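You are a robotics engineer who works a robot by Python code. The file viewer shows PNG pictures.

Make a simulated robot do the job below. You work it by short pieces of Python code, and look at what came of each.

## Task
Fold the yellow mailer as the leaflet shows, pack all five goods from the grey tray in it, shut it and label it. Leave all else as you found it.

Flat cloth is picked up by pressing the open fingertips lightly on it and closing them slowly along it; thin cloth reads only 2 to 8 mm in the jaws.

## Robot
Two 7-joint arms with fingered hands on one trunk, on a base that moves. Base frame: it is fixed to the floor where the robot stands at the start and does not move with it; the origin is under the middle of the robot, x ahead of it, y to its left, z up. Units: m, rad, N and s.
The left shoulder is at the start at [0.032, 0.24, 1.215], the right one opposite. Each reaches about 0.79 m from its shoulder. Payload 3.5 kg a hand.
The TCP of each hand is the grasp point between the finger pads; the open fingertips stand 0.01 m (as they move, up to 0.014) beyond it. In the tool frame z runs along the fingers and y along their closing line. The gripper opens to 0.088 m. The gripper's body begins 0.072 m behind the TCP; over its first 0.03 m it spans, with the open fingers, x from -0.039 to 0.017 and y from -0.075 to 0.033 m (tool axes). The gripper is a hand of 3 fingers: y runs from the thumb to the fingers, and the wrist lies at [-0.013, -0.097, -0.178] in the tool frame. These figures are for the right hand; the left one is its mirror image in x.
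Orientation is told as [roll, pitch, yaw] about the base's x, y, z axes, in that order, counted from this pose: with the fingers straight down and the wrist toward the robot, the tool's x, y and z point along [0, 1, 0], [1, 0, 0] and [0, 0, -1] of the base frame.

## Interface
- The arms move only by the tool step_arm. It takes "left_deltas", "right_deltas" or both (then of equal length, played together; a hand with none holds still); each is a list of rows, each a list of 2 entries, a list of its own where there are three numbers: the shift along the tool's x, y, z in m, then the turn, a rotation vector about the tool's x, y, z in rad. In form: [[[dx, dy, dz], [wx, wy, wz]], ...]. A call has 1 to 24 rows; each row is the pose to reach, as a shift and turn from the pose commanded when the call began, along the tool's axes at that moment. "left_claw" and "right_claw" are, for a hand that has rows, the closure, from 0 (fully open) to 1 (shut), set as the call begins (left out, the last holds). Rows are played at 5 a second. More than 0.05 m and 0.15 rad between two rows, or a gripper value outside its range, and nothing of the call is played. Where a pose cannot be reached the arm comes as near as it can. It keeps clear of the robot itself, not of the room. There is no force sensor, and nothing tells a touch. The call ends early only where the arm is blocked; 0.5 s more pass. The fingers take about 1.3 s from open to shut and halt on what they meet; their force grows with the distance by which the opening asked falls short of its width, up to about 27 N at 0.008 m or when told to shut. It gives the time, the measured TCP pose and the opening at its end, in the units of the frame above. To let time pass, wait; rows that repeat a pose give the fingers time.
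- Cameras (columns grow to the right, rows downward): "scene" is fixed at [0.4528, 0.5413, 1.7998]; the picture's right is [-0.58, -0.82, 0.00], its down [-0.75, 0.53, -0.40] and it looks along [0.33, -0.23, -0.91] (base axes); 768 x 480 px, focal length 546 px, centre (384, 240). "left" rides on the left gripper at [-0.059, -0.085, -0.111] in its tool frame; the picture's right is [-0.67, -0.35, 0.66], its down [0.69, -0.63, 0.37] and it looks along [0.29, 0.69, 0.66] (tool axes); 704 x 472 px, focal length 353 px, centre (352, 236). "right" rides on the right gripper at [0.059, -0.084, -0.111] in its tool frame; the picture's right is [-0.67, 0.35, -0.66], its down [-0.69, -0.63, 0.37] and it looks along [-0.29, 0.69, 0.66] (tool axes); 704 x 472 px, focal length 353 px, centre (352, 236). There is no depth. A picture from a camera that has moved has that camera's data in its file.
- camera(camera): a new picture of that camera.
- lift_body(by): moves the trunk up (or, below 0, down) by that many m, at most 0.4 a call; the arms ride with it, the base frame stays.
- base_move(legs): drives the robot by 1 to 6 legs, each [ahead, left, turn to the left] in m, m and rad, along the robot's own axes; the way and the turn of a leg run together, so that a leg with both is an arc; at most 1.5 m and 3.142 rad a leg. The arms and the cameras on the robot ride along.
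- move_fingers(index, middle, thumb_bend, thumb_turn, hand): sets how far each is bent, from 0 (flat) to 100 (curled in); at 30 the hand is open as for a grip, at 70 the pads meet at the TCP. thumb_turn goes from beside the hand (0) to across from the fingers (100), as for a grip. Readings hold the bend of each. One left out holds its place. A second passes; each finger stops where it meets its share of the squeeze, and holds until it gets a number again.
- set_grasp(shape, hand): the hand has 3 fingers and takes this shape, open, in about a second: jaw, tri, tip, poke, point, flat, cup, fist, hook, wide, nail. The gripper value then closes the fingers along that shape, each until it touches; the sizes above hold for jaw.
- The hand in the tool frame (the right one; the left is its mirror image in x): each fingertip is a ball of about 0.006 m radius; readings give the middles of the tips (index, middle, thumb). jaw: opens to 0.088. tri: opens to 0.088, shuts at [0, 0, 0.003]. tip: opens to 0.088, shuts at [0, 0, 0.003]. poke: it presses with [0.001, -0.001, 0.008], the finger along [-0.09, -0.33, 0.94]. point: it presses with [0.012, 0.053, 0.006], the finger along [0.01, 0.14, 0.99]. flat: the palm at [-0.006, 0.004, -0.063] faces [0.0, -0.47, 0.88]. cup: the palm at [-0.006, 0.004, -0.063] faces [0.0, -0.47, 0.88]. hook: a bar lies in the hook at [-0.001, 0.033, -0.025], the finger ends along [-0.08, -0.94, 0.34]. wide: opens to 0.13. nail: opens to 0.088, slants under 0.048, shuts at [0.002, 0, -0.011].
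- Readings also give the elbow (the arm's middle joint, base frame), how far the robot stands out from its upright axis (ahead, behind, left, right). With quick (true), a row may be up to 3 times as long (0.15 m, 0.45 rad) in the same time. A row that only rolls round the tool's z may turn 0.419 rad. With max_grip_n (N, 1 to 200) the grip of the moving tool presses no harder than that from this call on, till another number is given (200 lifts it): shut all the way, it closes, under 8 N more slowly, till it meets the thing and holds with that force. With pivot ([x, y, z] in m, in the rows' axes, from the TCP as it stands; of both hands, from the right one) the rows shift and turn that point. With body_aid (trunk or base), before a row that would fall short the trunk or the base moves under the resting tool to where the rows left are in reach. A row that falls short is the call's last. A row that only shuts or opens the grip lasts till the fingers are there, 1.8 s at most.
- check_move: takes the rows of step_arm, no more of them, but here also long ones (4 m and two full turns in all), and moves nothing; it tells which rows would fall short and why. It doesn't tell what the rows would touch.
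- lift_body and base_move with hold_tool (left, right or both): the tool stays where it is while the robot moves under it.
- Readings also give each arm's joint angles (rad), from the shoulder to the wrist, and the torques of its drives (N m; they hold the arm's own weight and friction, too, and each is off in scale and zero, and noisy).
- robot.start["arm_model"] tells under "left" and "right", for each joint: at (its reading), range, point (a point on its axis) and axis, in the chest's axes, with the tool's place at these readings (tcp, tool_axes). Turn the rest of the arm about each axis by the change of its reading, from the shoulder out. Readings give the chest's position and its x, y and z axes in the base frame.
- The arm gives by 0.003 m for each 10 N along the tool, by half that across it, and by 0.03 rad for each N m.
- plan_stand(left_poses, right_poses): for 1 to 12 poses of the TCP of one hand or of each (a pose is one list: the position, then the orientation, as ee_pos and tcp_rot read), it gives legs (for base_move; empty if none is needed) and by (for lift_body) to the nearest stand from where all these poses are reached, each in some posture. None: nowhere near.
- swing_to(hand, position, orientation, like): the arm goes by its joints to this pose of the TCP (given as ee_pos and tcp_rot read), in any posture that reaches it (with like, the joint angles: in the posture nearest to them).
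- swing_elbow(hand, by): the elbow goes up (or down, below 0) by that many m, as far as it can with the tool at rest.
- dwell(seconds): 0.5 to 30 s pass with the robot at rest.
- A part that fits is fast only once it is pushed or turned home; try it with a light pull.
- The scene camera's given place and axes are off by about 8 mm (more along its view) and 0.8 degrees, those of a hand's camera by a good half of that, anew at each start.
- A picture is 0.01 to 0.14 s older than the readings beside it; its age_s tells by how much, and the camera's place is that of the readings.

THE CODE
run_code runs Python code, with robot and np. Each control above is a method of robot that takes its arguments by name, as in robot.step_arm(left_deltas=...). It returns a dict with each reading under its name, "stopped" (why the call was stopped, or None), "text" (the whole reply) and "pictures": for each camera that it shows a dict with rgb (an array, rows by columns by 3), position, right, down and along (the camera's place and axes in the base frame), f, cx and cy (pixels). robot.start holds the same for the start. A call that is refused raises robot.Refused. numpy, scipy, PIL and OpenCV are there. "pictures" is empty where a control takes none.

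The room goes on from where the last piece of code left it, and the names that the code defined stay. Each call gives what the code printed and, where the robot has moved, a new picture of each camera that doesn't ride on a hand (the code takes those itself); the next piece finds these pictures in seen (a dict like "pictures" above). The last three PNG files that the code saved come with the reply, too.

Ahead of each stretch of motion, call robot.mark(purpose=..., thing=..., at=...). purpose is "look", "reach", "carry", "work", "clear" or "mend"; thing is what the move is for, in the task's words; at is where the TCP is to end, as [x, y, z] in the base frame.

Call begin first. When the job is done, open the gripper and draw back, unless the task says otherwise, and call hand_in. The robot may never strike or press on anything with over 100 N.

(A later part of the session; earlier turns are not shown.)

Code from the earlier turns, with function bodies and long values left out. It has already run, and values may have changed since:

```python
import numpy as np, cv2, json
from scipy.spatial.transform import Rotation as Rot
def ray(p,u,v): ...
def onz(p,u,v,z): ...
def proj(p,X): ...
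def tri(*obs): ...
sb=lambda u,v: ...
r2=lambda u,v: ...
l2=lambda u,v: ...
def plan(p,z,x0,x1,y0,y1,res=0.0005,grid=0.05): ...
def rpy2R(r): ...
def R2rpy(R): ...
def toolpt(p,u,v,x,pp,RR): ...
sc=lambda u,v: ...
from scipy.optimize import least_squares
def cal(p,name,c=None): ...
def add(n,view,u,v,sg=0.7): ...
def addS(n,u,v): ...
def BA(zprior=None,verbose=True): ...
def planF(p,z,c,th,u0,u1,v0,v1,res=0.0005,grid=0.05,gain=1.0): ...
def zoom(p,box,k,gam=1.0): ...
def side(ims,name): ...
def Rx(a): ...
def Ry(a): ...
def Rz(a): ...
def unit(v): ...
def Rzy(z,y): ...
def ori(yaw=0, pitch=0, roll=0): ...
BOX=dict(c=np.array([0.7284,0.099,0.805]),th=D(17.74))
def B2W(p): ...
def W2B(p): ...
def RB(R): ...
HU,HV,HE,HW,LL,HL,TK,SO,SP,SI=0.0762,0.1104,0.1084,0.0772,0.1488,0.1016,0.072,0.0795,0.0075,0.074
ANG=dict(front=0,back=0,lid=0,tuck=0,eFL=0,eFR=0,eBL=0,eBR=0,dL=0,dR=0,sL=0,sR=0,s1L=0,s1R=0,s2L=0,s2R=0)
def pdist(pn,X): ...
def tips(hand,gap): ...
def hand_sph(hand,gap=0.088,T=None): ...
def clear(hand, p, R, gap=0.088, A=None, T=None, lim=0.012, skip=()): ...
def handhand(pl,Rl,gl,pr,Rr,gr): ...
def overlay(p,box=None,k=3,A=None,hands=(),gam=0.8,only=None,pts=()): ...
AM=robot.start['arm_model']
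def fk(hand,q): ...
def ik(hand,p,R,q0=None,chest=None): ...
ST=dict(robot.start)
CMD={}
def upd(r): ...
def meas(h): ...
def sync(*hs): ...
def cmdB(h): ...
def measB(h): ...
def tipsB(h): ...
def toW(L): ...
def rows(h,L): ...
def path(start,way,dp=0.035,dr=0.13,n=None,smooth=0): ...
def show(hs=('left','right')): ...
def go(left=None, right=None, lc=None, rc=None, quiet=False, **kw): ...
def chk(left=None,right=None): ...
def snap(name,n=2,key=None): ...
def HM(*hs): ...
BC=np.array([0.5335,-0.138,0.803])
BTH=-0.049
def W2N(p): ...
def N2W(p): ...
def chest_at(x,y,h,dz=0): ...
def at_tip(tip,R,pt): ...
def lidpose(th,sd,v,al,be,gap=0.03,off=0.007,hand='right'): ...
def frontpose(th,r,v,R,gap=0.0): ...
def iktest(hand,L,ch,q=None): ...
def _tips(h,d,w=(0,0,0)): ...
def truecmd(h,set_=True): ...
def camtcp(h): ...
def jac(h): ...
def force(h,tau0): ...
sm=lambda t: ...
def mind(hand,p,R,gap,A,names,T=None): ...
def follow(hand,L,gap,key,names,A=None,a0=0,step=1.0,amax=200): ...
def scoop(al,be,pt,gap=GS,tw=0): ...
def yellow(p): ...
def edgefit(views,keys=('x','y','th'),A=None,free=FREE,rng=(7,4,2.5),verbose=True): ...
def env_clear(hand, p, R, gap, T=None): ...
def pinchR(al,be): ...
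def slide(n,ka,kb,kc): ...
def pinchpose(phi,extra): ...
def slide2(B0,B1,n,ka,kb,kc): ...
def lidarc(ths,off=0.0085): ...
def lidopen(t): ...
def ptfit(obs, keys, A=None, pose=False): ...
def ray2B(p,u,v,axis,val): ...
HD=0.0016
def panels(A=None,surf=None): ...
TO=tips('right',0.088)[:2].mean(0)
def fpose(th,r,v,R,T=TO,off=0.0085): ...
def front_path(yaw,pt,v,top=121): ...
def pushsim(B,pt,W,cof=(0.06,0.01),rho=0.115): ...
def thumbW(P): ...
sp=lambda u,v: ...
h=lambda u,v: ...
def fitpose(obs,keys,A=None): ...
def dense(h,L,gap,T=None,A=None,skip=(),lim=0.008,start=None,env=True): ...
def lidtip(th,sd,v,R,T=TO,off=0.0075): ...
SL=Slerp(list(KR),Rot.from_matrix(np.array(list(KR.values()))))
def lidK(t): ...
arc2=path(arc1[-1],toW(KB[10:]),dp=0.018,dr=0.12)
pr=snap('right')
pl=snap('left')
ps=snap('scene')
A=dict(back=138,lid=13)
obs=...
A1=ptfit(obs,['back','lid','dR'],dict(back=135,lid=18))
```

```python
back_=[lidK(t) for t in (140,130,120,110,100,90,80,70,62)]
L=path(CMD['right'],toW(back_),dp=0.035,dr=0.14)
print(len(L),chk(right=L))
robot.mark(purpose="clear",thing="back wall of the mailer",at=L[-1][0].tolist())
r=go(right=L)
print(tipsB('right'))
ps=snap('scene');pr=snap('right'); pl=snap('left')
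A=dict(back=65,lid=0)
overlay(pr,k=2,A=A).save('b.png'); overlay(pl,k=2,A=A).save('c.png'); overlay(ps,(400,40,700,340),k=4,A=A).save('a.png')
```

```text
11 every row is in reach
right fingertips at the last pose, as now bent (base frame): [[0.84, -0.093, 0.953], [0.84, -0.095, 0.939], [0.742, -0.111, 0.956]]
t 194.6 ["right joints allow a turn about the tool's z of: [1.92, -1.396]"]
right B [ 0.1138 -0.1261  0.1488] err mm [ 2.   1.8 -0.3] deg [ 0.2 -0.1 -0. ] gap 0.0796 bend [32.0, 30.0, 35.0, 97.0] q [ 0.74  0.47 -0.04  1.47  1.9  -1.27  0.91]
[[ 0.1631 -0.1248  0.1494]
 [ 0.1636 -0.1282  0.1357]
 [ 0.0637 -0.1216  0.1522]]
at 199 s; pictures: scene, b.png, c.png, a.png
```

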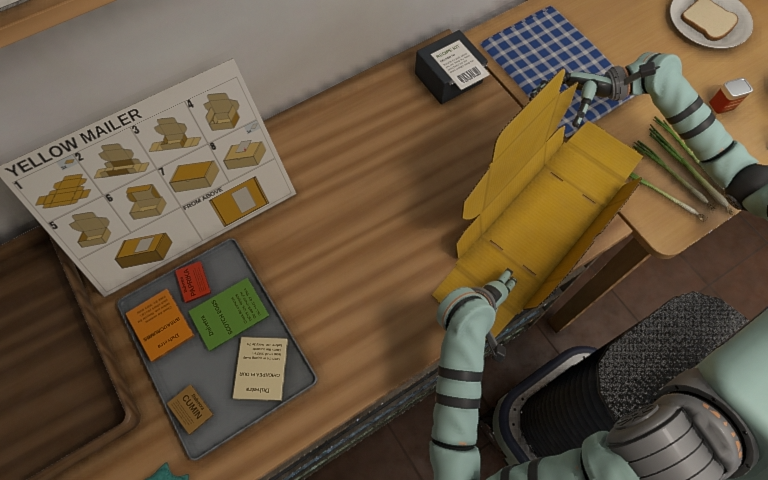

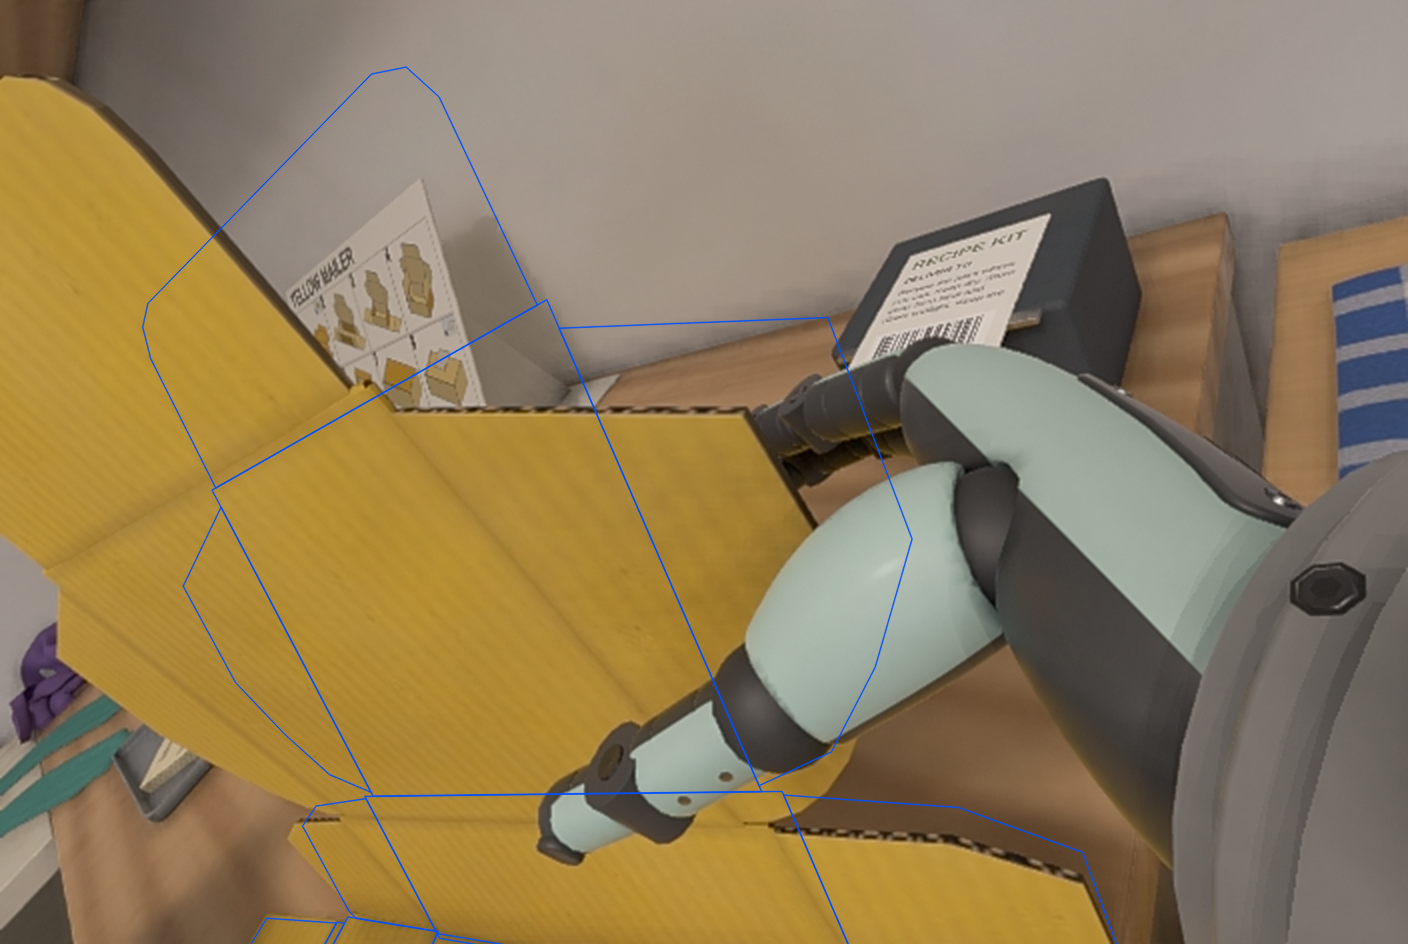

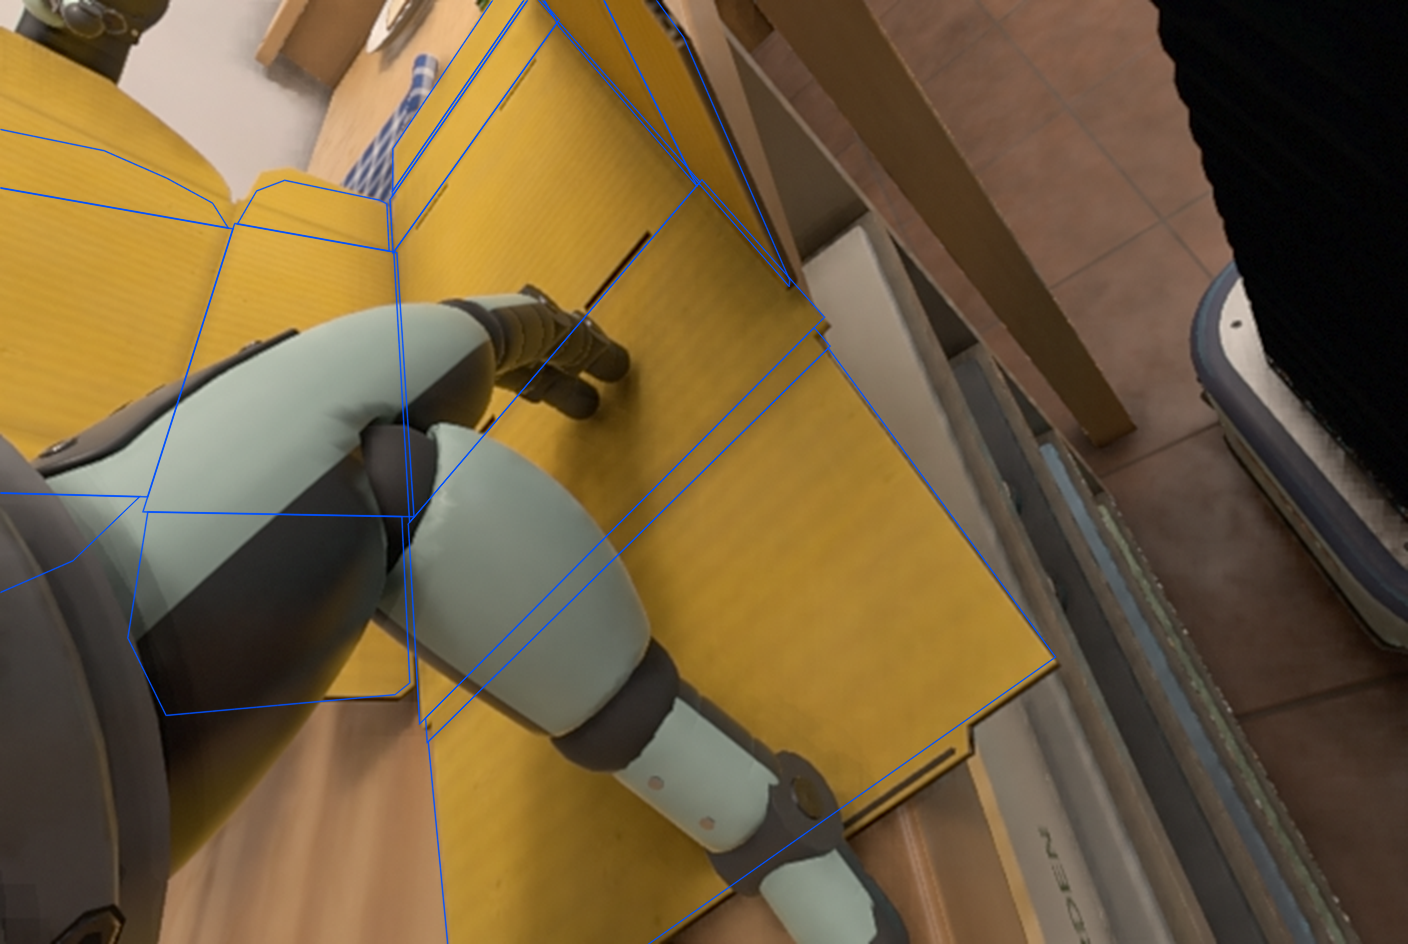

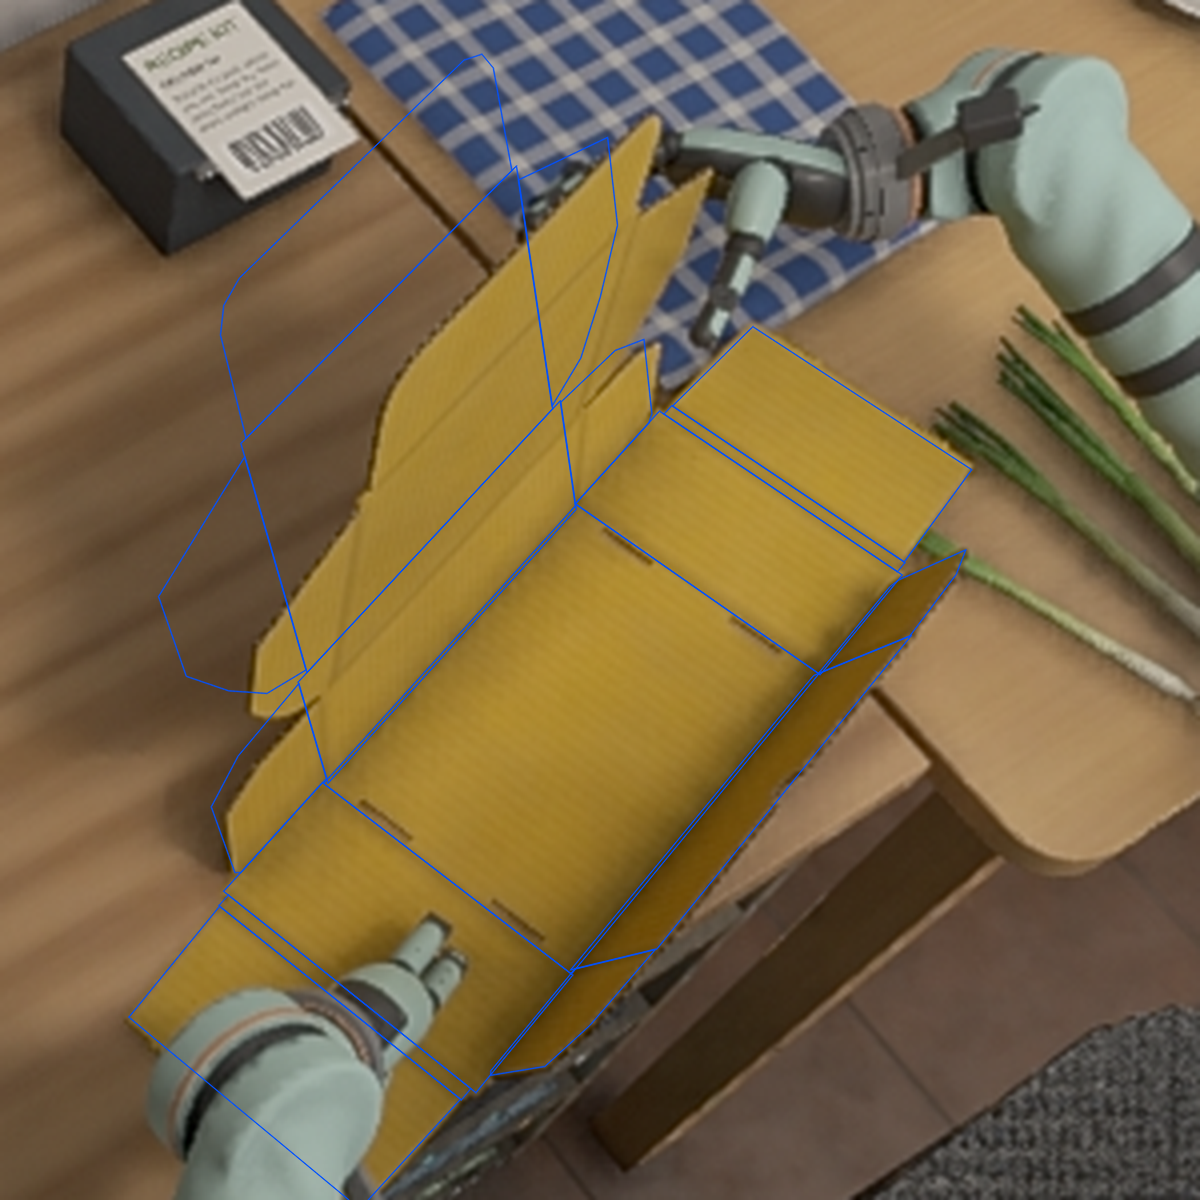

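```python
S4=lambda x,y:(400+x/4,40+y/4)
obs=[(ps,'eBL',(.0725,.060),S4(226,822)),(ps,'eBR',(.0725,.060),S4(660,345)),
(ps,'dL',(.068,.117),S4(252,652)),(ps,'dR',(.068,.117),S4(712,172)),(ps,'lid',(LL,-HL),S4(640,208)),(ps,'lid',(LL,HL),S4(361,497)),
(pr,'dR',(.068,.117),(745/2,416/2)),(pr,'lid',(LL,-HL),(367/2,386/2)),(pr,'lid',(LL,HL),(47/2,572/2)),(pr,'eBR',(.0725,.060),(1081/2,882/2)),(pr,'eBL',(.0725,.060),(290/2,838/2))]
A1=ptfit(obs,['back','lid','dR'],dict(back=75,lid=12))
overlay(pl,k=2,A=A1).save('c.png'); overlay(pr,k=2,A=A1).save('b.png'); overlay(ps,(400,40,700,340),k=4,A=A1).save('a.png')
```

```text
{'back': 72.3, 'lid': 12.2, 'dR': 1.8} res [-0.6 -2.  -0.8 -0.2 -0.9 -1.3 -2.1  0.4 -2.2  0.6 -1.7  0.8 -0.7 -0.2 -0.7 -0.8 -0.2  1.   1.1 -0.3 -0.5  0.3]
at 199 s; pictures: c.png, b.png, a.png
```

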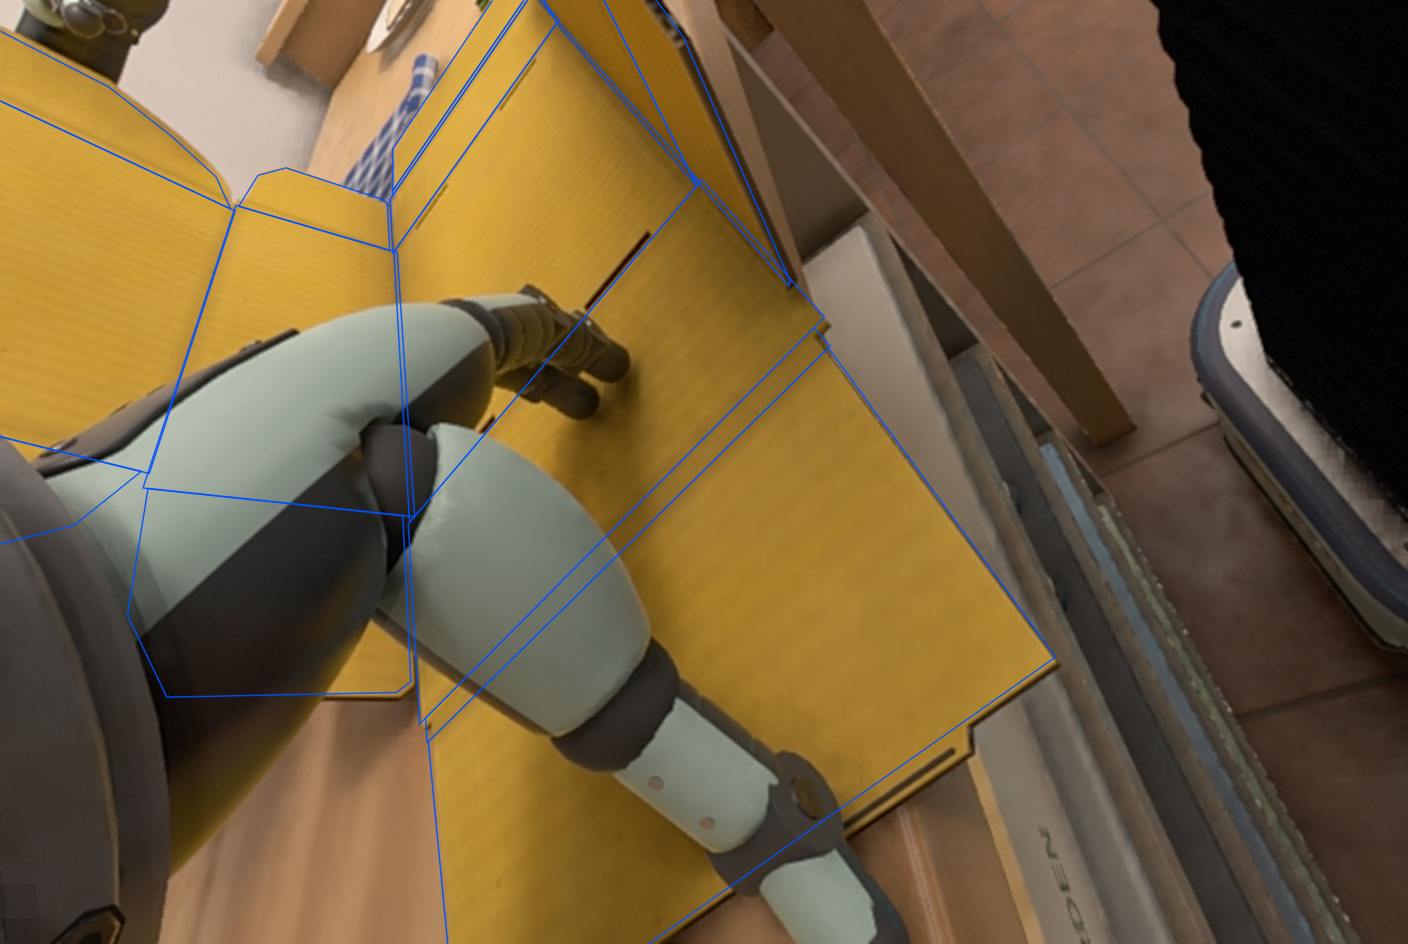

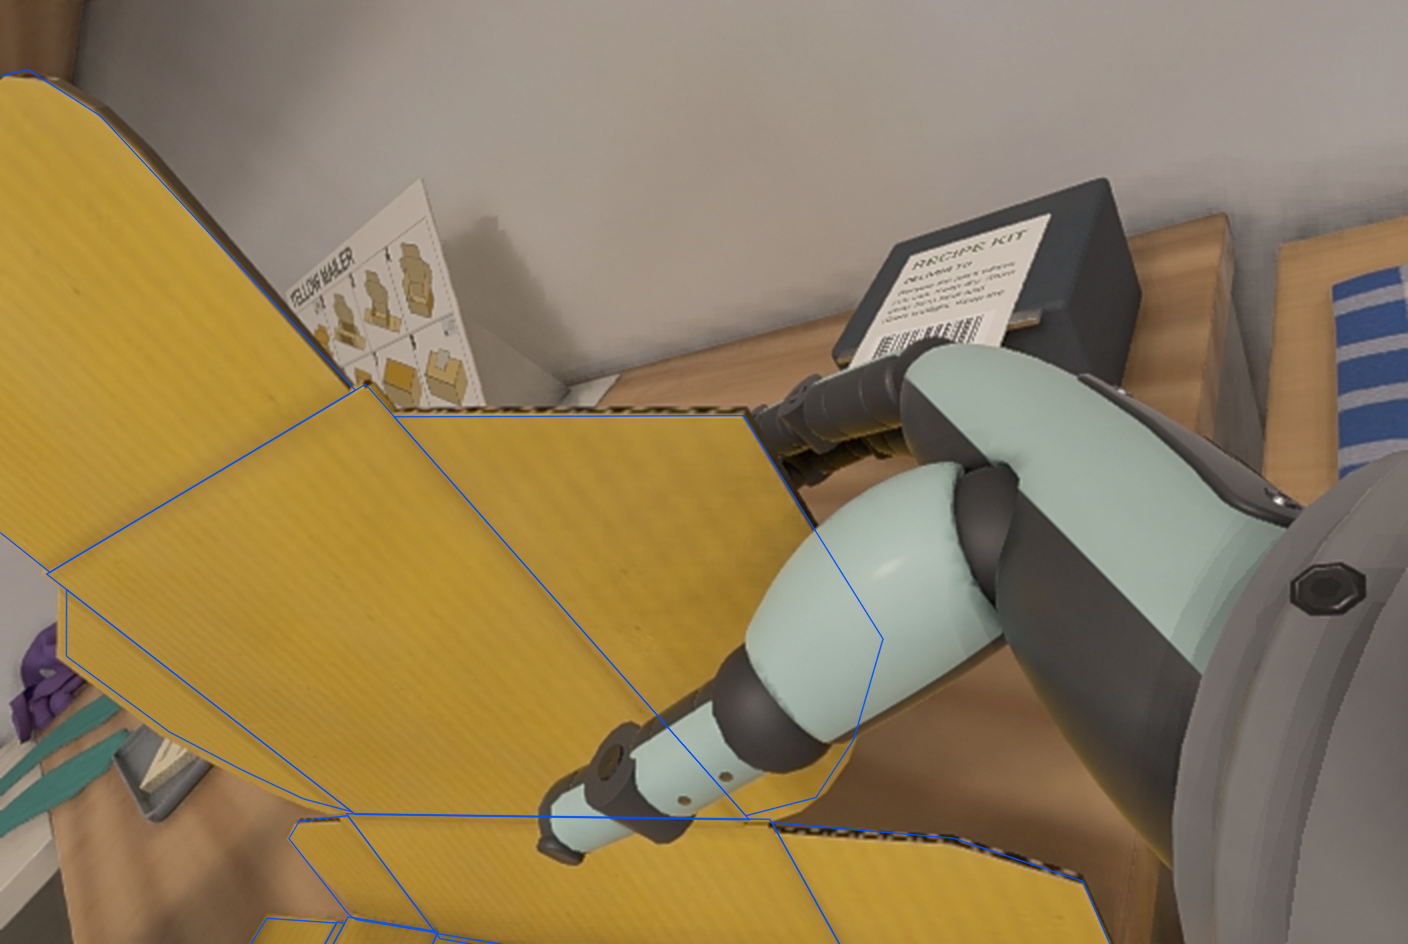

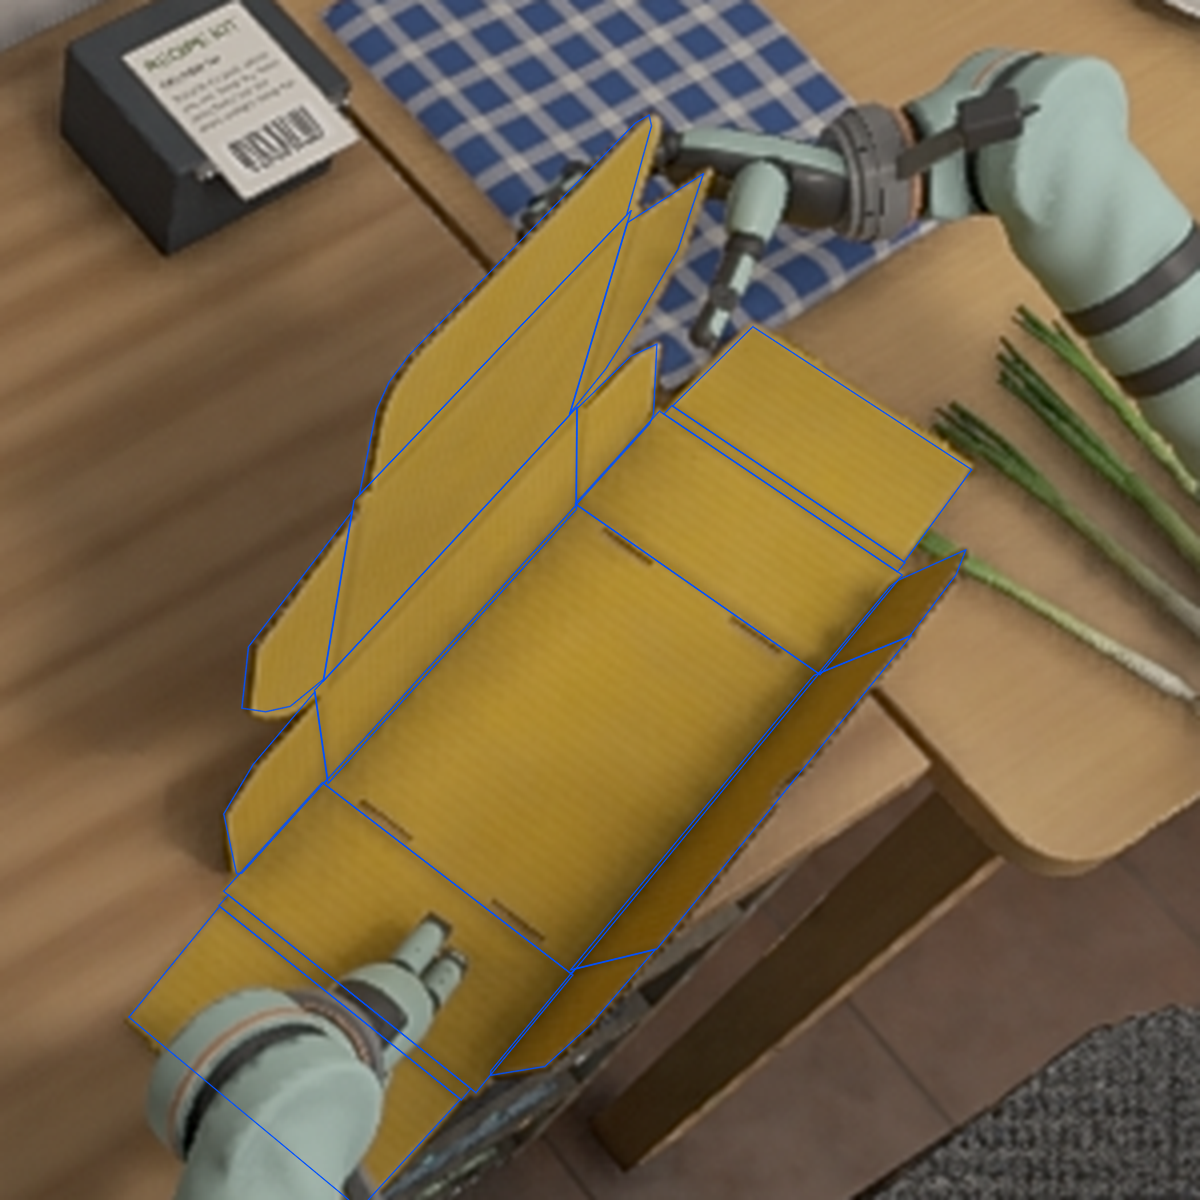

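```python
ANG.update(back=72.3,lid=12.2,dR=1.8)
src='''
def _rod(a,t):
    K=np.array([[0,-a[2],a[1]],[a[2],0,-a[0]],[-a[1],a[0],0]]); return np.eye(3)+np.sin(t)*K+(1-np.cos(t))*K@K
_AX={h:[unit(a) for a in AM[h]['axis']] for h in ('left','right')}; _PT={h:np.array(AM[h]['point']) for h in ('left','right')}
def fkW(hand,q,chest=None):
    m=AM[hand]; cp,cR=chest or (np.array(ST['chest position']),np.array(ST['chest axes']).T); R=cR; t=cp; pts=[]
    for i in range(7):
        c=_PT[hand][i]; pts.append(R@c+t); Ri=_rod(_AX[hand][i],q[i]-m['at'][i]); t=R@(c-Ri@c)+t; R=R@Ri
    return R@np.array(m['tcp'])+t,R@np.array(m['tool_axes']).T,pts
def sdist(pn,X):
    q=X-pn['o']; Q=np.stack([q@pn['d'],q@pn['e']],1); hh=q@pn['n']+0.0012; a=pn['xy']; e=np.roll(a,-1,0)-a
    dq=Q[:,None]-a[None]; t=np.clip((dq*e).sum(2)/(e*e).sum(1),0,1); dm=np.linalg.norm(dq-t[...,None]*e,axis=2).min(1)
    cr=e[:,0]*dq[...,1]-e[:,1]*dq[...,0]; dm[(cr>=0).all(1)|(cr<=0).all(1)]=0
    return np.hypot(dm,hh)-0.0012
ENV=[([0,0,-.035],[.65,1.5,0]),([-.09,-1,-.06],[.62,-.024,-.0215]),([.245,-.28,-.03],[.58,-.052,-.010]),([.470,.025,0],[.6,.146,.07]),([-.05,-.35,-.03],[.175,-.075,-.006])]
def envd(XW):
    X=(XW-BC)@Rz(BTH); return np.min([np.linalg.norm(np.maximum(np.maximum(np.array(lo)-X,X-np.array(hi)),0),axis=1) for lo,hi in ENV],0)
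def solve(hand,tip,pt,As,q0,R0=None,gap=0.088,T=None,touch=('idxT','midT'),margin=0.005,wR=0.05,wq=0.02,other=None,skip=(),extra=None,near=0.0,chest=None,jm=0.15):
    """pose (box frame) with tool point tip at pt, clear of the panels at each set of angles in As"""
    n,P,r=hand_sph(hand,gap,T); use=np.array([x not in touch for x in n]); P=P[use]; r=r[use]; nn=[x for x in n if x not in touch]
    tp=np.array([P_ for x,P_ in zip(*hand_sph(hand,gap,T)[:2]) if x in touch]).reshape(-1,3)
    mg=np.full(len(P),margin) if not len(tp) else np.minimum(margin,near+0.22*np.maximum(0,np.linalg.norm(P[:,None]-tp[None],axis=2).min(1)-0.010))
    PNs=[pn for A in As for k,pn in panels(A).items() if k not in skip]; lo,hi=np.array(AM[hand]['range']).T; q0=np.array(q0,float); Rb=Rz(-BOX['th'])
    def pose(q):
        p,R,pts=fkW(hand,q,chest); return W2B(p),Rb@R,pts
    def f(q):
        p,R,pts=pose(q); X=p+P@R.T; d=np.min([sdist(pn,X) for pn in PNs],0)-r; de=envd(B2W(X))-r
        res=[(p+R@tip-pt)*60,np.maximum(0,mg-d)*30,np.maximum(0,mg-de)*30,(q-q0)*wq,np.maximum(0,lo+jm-q)*1.0,np.maximum(0,q-hi+jm)*1.0,[max(0,np.linalg.norm(pts[5]-pts[1])-0.555)*15]]
        if R0 is not None: res.append(Rot.from_matrix(R@R0.T).as_rotvec()*wR)
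        if other is not None: res.append(np.maximum(0,0.012-(np.linalg.norm(X[:,None]-other[0][None],axis=2)-other[1]).min(1)+r)*30)
        if extra: res.append(np.atleast_1d(extra(p,R)))
        return np.concatenate(res)
    s=least_squares(f,q0,max_nfev=40); p,R,pts=pose(s.x); e=np.linalg.norm(p+R@tip-pt); p=pt-R@tip
    X=p+P@R.T; d=np.min([sdist(pn,X) for pn in PNs],0)-r; i=(d-mg).argmin()
    return p,R,s.x,dict(e=round(e*1000,1),c=(nn[i],round(d[i]*1000,1)),env=round(float((envd(B2W(X))-r).min())*1000),reach=round(float(np.linalg.norm(pts[5]-pts[1])),3))
def sphB(hand,p=None,R=None,gap=0.088,T=None):
    if p is None: p,R=measB(hand); T=ST[hand+'_fingertips']
    n,P,r=hand_sph(hand,gap,T); return p+P@R.T,r
def ppt(A,name,x,y,off):   # point off the OUTER face of a panel (off<0: inside)
    q=panels(A)[name]; return q['o']+q['d']*x+q['e']*y-q['n']*(off+0.0024 if off>0 else off)
'''
open('lib4.py','w').write(src); exec(src)
print(HD, np.round(AM['right']['range'],2), np.round(AM['left']['range'],2))
import time; t0=time.time()
q=np.array(ST['right_joint angles']); p,R,pts=fkW('right',q); print(W2B(p)-measB('right')[0], np.linalg.norm(pts[5]-pts[1]))
Rprev=measB('right')[1]; K1=[]
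keys=[(74,12,'lid',0.085,-0.124),(88,13,'lid',0.083,-0.121),(100,15,'lid',0.075,-0.116),(110,16,'lid',0.06,-0.106),(119,16,'lid',0.04,-0.094),(128,15,'lid',0.018,-0.088),(137,13,'back',0.074,-0.086),(144,13,'back',0.066,-0.086),(150,11,'back',0.062,-0.086)]
for b,l,nm,x,y in keys:
    A=dict(back=b,lid=l); pt=ppt(A,nm,x,y,0.006)
    def ex(p,R,A=A,nm=nm):
        n=panels(A)[nm]['n']; return [(R@np.array([1.,0,0]))@n*0.25]
    p,R,q,info=solve('right',TO,pt,[A,dict(A,lid=l-4)],q,Rprev,extra=ex); Rprev=R; K1.append((p,R))
    print(b,np.round(pt,3),'z',np.round(R[:,2],2),'y',np.round(R[:,1],2),np.round(q,2),info)
print(time.time()-t0)
```

```text
0.0016 [[-1.15  2.97]
 [-0.4   2.57]
 [-2.57  2.57]
 [ 0.03  2.51]
 [-2.86  2.86]
 [-2.86  2.86]
 [-3.    3.  ]] [[-1.15  2.97]
 [-0.4   2.57]
 [-2.57  2.57]
 [ 0.03  2.51]
 [-2.86  2.86]
 [-2.86  2.86]
 [-3.    3.  ]]
[-0.0033 -0.0009  0.002 ] 0.4749539625780512
74 [ 0.11  -0.124  0.157] z [-0.67  0.51 -0.53] y [ 0.71  0.27 -0.65] [ 1.46  0.66 -0.7   0.88  2.57 -2.26  1.29] {'e': np.float64(0.8), 'c': ('idx', np.float64(-2.6)), 'env': 153, 'reach': 0.555}
88 [ 0.07  -0.121  0.158] z [-0.78  0.22 -0.59] y [ 0.63  0.27 -0.73] [ 1.53  0.69 -0.85  1.04  2.71 -2.48  1.42] {'e': np.float64(0.1), 'c': ('idx', np.float64(-0.7)), 'env': 156, 'reach': 0.538}
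100 [ 0.037 -0.116  0.145] z [-0.79  0.08 -0.61] y [ 0.6   0.31 -0.73] [ 1.49  0.74 -0.87  1.26  2.71 -2.48  1.43] {'e': np.float64(0.0), 'c': ('idx', np.float64(0.4)), 'env': 143, 'reach': 0.509}
110 [ 0.02  -0.106  0.123] z [-0.79  0.01 -0.61] y [ 0.58  0.32 -0.75] [ 1.44  0.74 -0.89  1.35  2.68 -2.47  1.44] {'e': np.float64(0.0), 'c': ('idx', np.float64(1.9)), 'env': 122, 'reach': 0.494}
119 [ 0.015 -0.094  0.099] z [-0.79 -0.04 -0.61] y [ 0.57  0.31 -0.76] [ 1.41  0.69 -0.9   1.38  2.61 -2.47  1.44] {'e': np.float64(0.0), 'c': ('thuT', np.float64(6.3)), 'env': 98, 'reach': 0.49}
128 [ 0.018 -0.088  0.075] z [-0.79 -0.08 -0.61] y [ 0.56  0.3  -0.77] [ 1.38  0.63 -0.9   1.35  2.53 -2.47  1.42] {'e': np.float64(0.0), 'c': ('idx', np.float64(5.4)), 'env': 74, 'reach': 0.494}
137 [ 0.027 -0.086  0.054] z [-0.8  -0.06 -0.6 ] y [ 0.56  0.29 -0.77] [ 1.35  0.58 -0.88  1.28  2.46 -2.46  1.38] {'e': np.float64(0.0), 'c': ('idx', np.float64(6.8)), 'env': 53, 'reach': 0.505}
144 [ 0.027 -0.086  0.043] z [-0.79 -0.09 -0.6 ] y [ 0.56  0.28 -0.78] [ 1.33  0.56 -0.88  1.28  2.41 -2.46  1.37] {'e': np.float64(0.0), 'c': ('idx', np.float64(6.9)), 'env': 42, 'reach': 0.506}
150 [ 0.026 -0.086  0.035] z [-0.79 -0.12 -0.6 ] y [ 0.56  0.27 -0.78] [ 1.33  0.55 -0.89  1.28  2.39 -2.47  1.37] {'e': np.float64(0.0), 'c': ('mid', np.float64(6.7)), 'env': 34, 'reach': 0.505}
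5.476226568222046
at 199 s; pictures: none, as the robot has not moved
```

```python
q=np.array(ST['right_joint angles']); K1=[]
keys=[(74,12,'lid',0.087,-0.127,80),(88,13,'lid',0.087,-0.124,97),(100,15,'lid',0.086,-0.122,112),(110,16,'lid',0.074,-0.116,127),(119,16,'lid',0.05,-0.102,139),(128,15,'lid',0.02,-0.090,148),(137,13,'back',0.074,-0.088,153),(144,13,'back',0.066,-0.088,154),(150,11,'back',0.062,-0.088,154)]
for b,l,nm,x,y,ts in keys:
    A=dict(back=b,lid=l); pt=ppt(A,nm,x,y,0.006); R0=SL(ts).as_matrix()
    p,R,q,info=solve('right',TO,pt,[A,dict(A,lid=l-4)],q,R0,wR=0.25,near=-0.005,margin=0.004); K1.append((p,R))
    print(b,np.round(pt,3),'z',np.round(R[:,2],2),'y',np.round(R[:,1],2),np.round(q,2),info, clear('right',p,R,A=A,lim=0.006), 'dev',round(np.degrees(Rot.from_matrix(R@R0.T).magnitude())))
```

```text
74 [ 0.11  -0.127  0.159] z [-0.27  0.81 -0.52] y [ 0.96  0.24 -0.11] [ 0.89  0.66 -0.15  1.46  2.16 -1.69  0.93] {'e': np.float64(3.6), 'c': ('idx', np.float64(-5.6)), 'env': 152, 'reach': 0.476} {'dR': ('idx', -3)} dev 23
88 [ 0.069 -0.124  0.162] z [-0.45  0.86 -0.26] y [ 0.89  0.44 -0.1 ] [ 0.84  0.64 -0.13  1.32  2.55 -1.86  0.89] {'e': np.float64(0.1), 'c': ('idx', np.float64(2.5)), 'env': 152, 'reach': 0.498} {'dR': ('midT', 2)} dev 14
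100 [ 0.033 -0.122  0.155] z [-0.36  0.83 -0.42] y [0.91 0.41 0.04] [ 0.67  0.63 -0.01  1.61  2.39 -1.79  0.79] {'e': np.float64(0.0), 'c': ('idx', np.float64(4.0)), 'env': 147, 'reach': 0.449} {'dR': ('midT', 2)} dev 0
110 [ 0.012 -0.116  0.135] z [-0.39  0.68 -0.62] y [0.79 0.59 0.15] [ 0.68  0.62 -0.03  1.61  2.42 -1.95  0.58] {'e': np.float64(0.0), 'c': ('idx', np.float64(-2.1)), 'env': 126, 'reach': 0.449} {'dR': ('midT', 2)} dev 0
119 [ 0.008 -0.102  0.106] z [-0.37  0.59 -0.72] y [0.61 0.74 0.29] [ 0.71  0.53 -0.03  1.49  2.45 -2.1   0.29] {'e': np.float64(0.1), 'c': ('thb', np.float64(3.7)), 'env': 86, 'reach': 0.471} {'lid': ('idxT', 2), 'dR': ('idxT', 2)} dev 7
128 [ 0.017 -0.09   0.077] z [-0.35  0.44 -0.83] y [0.48 0.84 0.25] [ 0.78  0.49 -0.09  1.4   2.38 -2.19  0.16] {'e': np.float64(0.0), 'c': ('thu', np.float64(3.9)), 'env': 61, 'reach': 0.485} {'lid': ('idxT', 2), 'dR': ('thu', 5)} dev 9
137 [ 0.027 -0.088  0.054] z [-0.23  0.39 -0.89] y [0.55 0.81 0.21] [ 0.7   0.42 -0.03  1.54  2.12 -2.1   0.12] {'e': np.float64(0.0), 'c': ('thu', np.float64(4.0)), 'env': 42, 'reach': 0.462} {'back': ('idxT', 1), 'lid': ('idxT', 1), 'dR': ('thu', 6)} dev 0
144 [ 0.027 -0.088  0.043] z [-0.22  0.38 -0.9 ] y [0.55 0.81 0.21] [ 0.69  0.4  -0.02  1.53  2.08 -2.1   0.08] {'e': np.float64(0.0), 'c': ('thu', np.float64(8.3)), 'env': 34, 'reach': 0.463} {'back': ('idxT', 1), 'lid': ('idxT', 2)} dev 0
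150 [ 0.026 -0.088  0.035] z [-0.22  0.38 -0.9 ] y [0.55 0.81 0.21] [ 0.68  0.39 -0.02  1.52  2.07 -2.09  0.06] {'e': np.float64(0.0), 'c': ('thu', np.float64(10.3)), 'env': 30, 'reach': 0.465} {'back': ('idxT', 2), 'lid': ('idxT', 6)} dev 0
at 199 s; pictures: none, as the robot has not moved
```

```python
way=[lidK(t) for t in (76,90,102,112)]+[(K1[3][0]+[0,0,0.0],K1[3][1])]+K1[4:]
Ld=path(cmdB('right'),way,dp=0.008,dr=0.06)
n_,P_,r_=hand_sph('right')
b=72.
for p,R in Ld:
    X=p+P_@R.T; l=np.interp(b,[72,100,115,135,150],[12,15,16,13,11]); hit=None
    while b<170:
        PN=panels(dict(back=b,lid=l)); ds={k:sdist(PN[k],X)-r_ for k in ('back','lid','dR','eBR','tuck')}
        k=min(ds,key=lambda k:ds[k].min())
        if ds[k].min()>=0: break
        hit=(k,n_[ds[k].argmin()]); b+=0.5
    rest={kk:(n_[v.argmin()],round(v.min()*1000)) for kk,v in ds.items() if v.min()<0.005}
    print(np.round(p+R@TO,3),b,hit,rest,clear('right',p,R,A=dict(back=b,lid=l),lim=0.006,skip=ds.keys()))
pL,RL=measB('left')
for b,l in ((145,10),(150,8),(150,12),(153,8)): print(clear('left',pL,RL,A=dict(back=b,lid=l),T=ST['left_fingertips'],lim=0.02,skip=('sL','s1L','s2L','base')))
```

```text
[ 0.154 -0.127  0.145] 72.0 None {} {}
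[ 0.147 -0.127  0.149] 72.0 None {} {}
[ 0.139 -0.127  0.152] 72.0 None {} {}
[ 0.132 -0.127  0.155] 72.5 ('dR', 'idx') {'dR': ('idx', 1)} {}
[ 0.125 -0.126  0.158] 74.5 ('dR', 'idx') {'dR': ('idx', 1)} {}
[ 0.117 -0.126  0.159] 76.5 ('dR', 'idx') {'dR': ('idx', 1)} {}
[ 0.109 -0.126  0.161] 78.5 ('dR', 'idx') {'dR': ('idx', 1)} {}
[ 0.101 -0.125  0.162] 80.5 ('dR', 'idx') {'dR': ('idx', 1)} {}
[ 0.093 -0.125  0.163] 82.5 ('dR', 'idx') {'dR': ('idx', 1)} {}
[ 0.085 -0.125  0.164] 84.5 ('dR', 'idx') {'dR': ('idx', 1)} {}
[ 0.077 -0.125  0.164] 86.5 ('dR', 'idx') {'dR': ('idx', 1)} {}
[ 0.069 -0.124  0.164] 88.5 ('dR', 'idx') {'dR': ('idx', 1)} {}
[ 0.061 -0.124  0.163] 90.5 ('dR', 'midT') {'dR': ('midT', 1)} {}
[ 0.053 -0.124  0.162] 93.5 ('dR', 'midT') {'dR': ('midT', 1)} {}
[ 0.045 -0.123  0.161] 96.0 ('dR', 'midT') {'dR': ('midT', 1)} {}
[ 0.037 -0.123  0.158] 99.0 ('dR', 'midT') {'dR': ('midT', 1)} {}
[ 0.029 -0.123  0.155] 101.5 ('dR', 'midT') {'dR': ('midT', 0)} {}
[ 0.022 -0.122  0.153] 104.5 ('dR', 'midT') {'dR': ('midT', 1)} {}
[ 0.02  -0.121  0.15 ] 105.5 ('dR', 'midT') {'dR': ('midT', 1)} {}
[ 0.019 -0.12   0.147] 106.5 ('dR', 'midT') {'dR': ('midT', 1)} {}
[ 0.017 -0.119  0.143] 107.5 ('dR', 'midT') {'dR': ('midT', 1)} {}
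[ 0.015 -0.118  0.14 ] 108.5 ('dR', 'midT') {'dR': ('midT', 1)} {}
[ 0.013 -0.117  0.137] 109.5 ('dR', 'midT') {'dR': ('midT', 0)} {}
[ 0.012 -0.115  0.133] 111.0 ('dR', 'midT') {'dR': ('midT', 1)} {}
[ 0.011 -0.112  0.127] 112.5 ('dR', 'midT') {'lid': ('idxT', 4), 'dR': ('midT', 1)} {}
[ 0.01  -0.109  0.121] 114.0 ('dR', 'idxT') {'lid': ('idxT', 2), 'dR': ('idxT', 1)} {}
[ 0.01  -0.106  0.116] 116.0 ('dR', 'idxT') {'lid': ('idxT', 1), 'dR': ('idxT', 1)} {}
[ 0.009 -0.104  0.11 ] 118.0 ('lid', 'idxT') {'lid': ('idxT', 1), 'dR': ('idxT', 1)} {}
[ 0.009 -0.101  0.104] 120.0 ('lid', 'idxT') {'lid': ('idxT', 0), 'dR': ('idxT', 1)} {}
[ 0.011 -0.098  0.097] 122.0 ('lid', 'idxT') {'lid': ('idxT', 0), 'dR': ('midT', 1)} {}
[ 0.013 -0.095  0.089] 124.5 ('lid', 'idxT') {'lid': ('idxT', 1), 'dR': ('thu', 2)} {}
[ 0.015 -0.092  0.082] 127.0 ('lid', 'idxT') {'lid': ('idxT', 1), 'dR': ('thu', 2)} {}
[ 0.018 -0.09   0.074] 129.5 ('lid', 'idxT') {'lid': ('idxT', 0), 'dR': ('thu', 4)} {}
[ 0.021 -0.089  0.067] 132.5 ('lid', 'idxT') {'back': ('midT', 2), 'lid': ('idxT', 1), 'dR': ('thu', 5)} {}
[ 0.025 -0.088  0.059] 136.0 ('lid', 'idxT') {'back': ('midT', 3), 'lid': ('idxT', 1), 'dR': ('thu', 5)} {}
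[ 0.027 -0.088  0.051] 140.0 ('back', 'idxT') {'back': ('idxT', 0), 'lid': ('idxT', 0)} {}
[ 0.027 -0.088  0.043] 145.0 ('back', 'idxT') {'back': ('idxT', 0), 'lid': ('idxT', 2)} {}
[ 0.026 -0.088  0.035] 150.5 ('back', 'idxT') {'back': ('idxT', 0), 'lid': ('idxT', 4)} {}
{'dL': ('idx', 14)}
{'eBL': ('mid', 19), 'dL': ('idx', 7)}
{'eBL': ('mid', 19), 'dL': ('idx', 5)}
{'eBL': ('mid', 18), 'dL': ('idx', 4)}
at 199 s; pictures: none, as the robot has not moved
```

```python
wayA=way[:-2]; pA=(wayA[-1][0]+[0,0,-0.003],wayA[-1][1]); wayA=wayA[:-1]+[pA]
L=path(CMD['right'],toW(wayA),dp=0.022,dr=0.13)
print(len(L),chk(right=L))
robot.mark(purpose="work",thing="back wall of the mailer",at=B2W(way[-1][0]).tolist())
r=go(right=L)
print(tipsB('right'), ST['right_joint torques'])
ps=snap('scene');pr=snap('right'); pl=snap('left')
A=dict(back=138,lid=13)
overlay(pr,k=2,A=A).save('b.png'); overlay(pl,k=2,A=A).save('c.png'); overlay(ps,(430,100,700,340),k=5,A=A).save('a.png')
```

```text
15 every row is in reach
right fingertips at the last pose, as now bent (base frame): [[0.694, -0.083, 0.858], [0.707, -0.086, 0.851], [0.663, -0.174, 0.836]]
t 205.0 ["right joints allow a turn about the tool's z of: [2.967, -0.873]"]
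right B [-0.0005 -0.1275  0.0444] err mm [1.3 1.3 0.4] deg [ 0.5 -0.   0. ] gap 0.0791 bend [30.0, 30.0, 35.0, 97.0] q [ 0.7   0.46 -0.07  1.53  2.13 -2.04  0.09]
[[ 0.0216 -0.0823  0.058 ]
 [ 0.0341 -0.0894  0.0493]
 [-0.0286 -0.1675  0.0319]] [9.38, 4.01, 1.16, 1.8, -0.62, -0.48, -0.07]
at 209 s; pictures: scene, b.png, c.png, a.png
```

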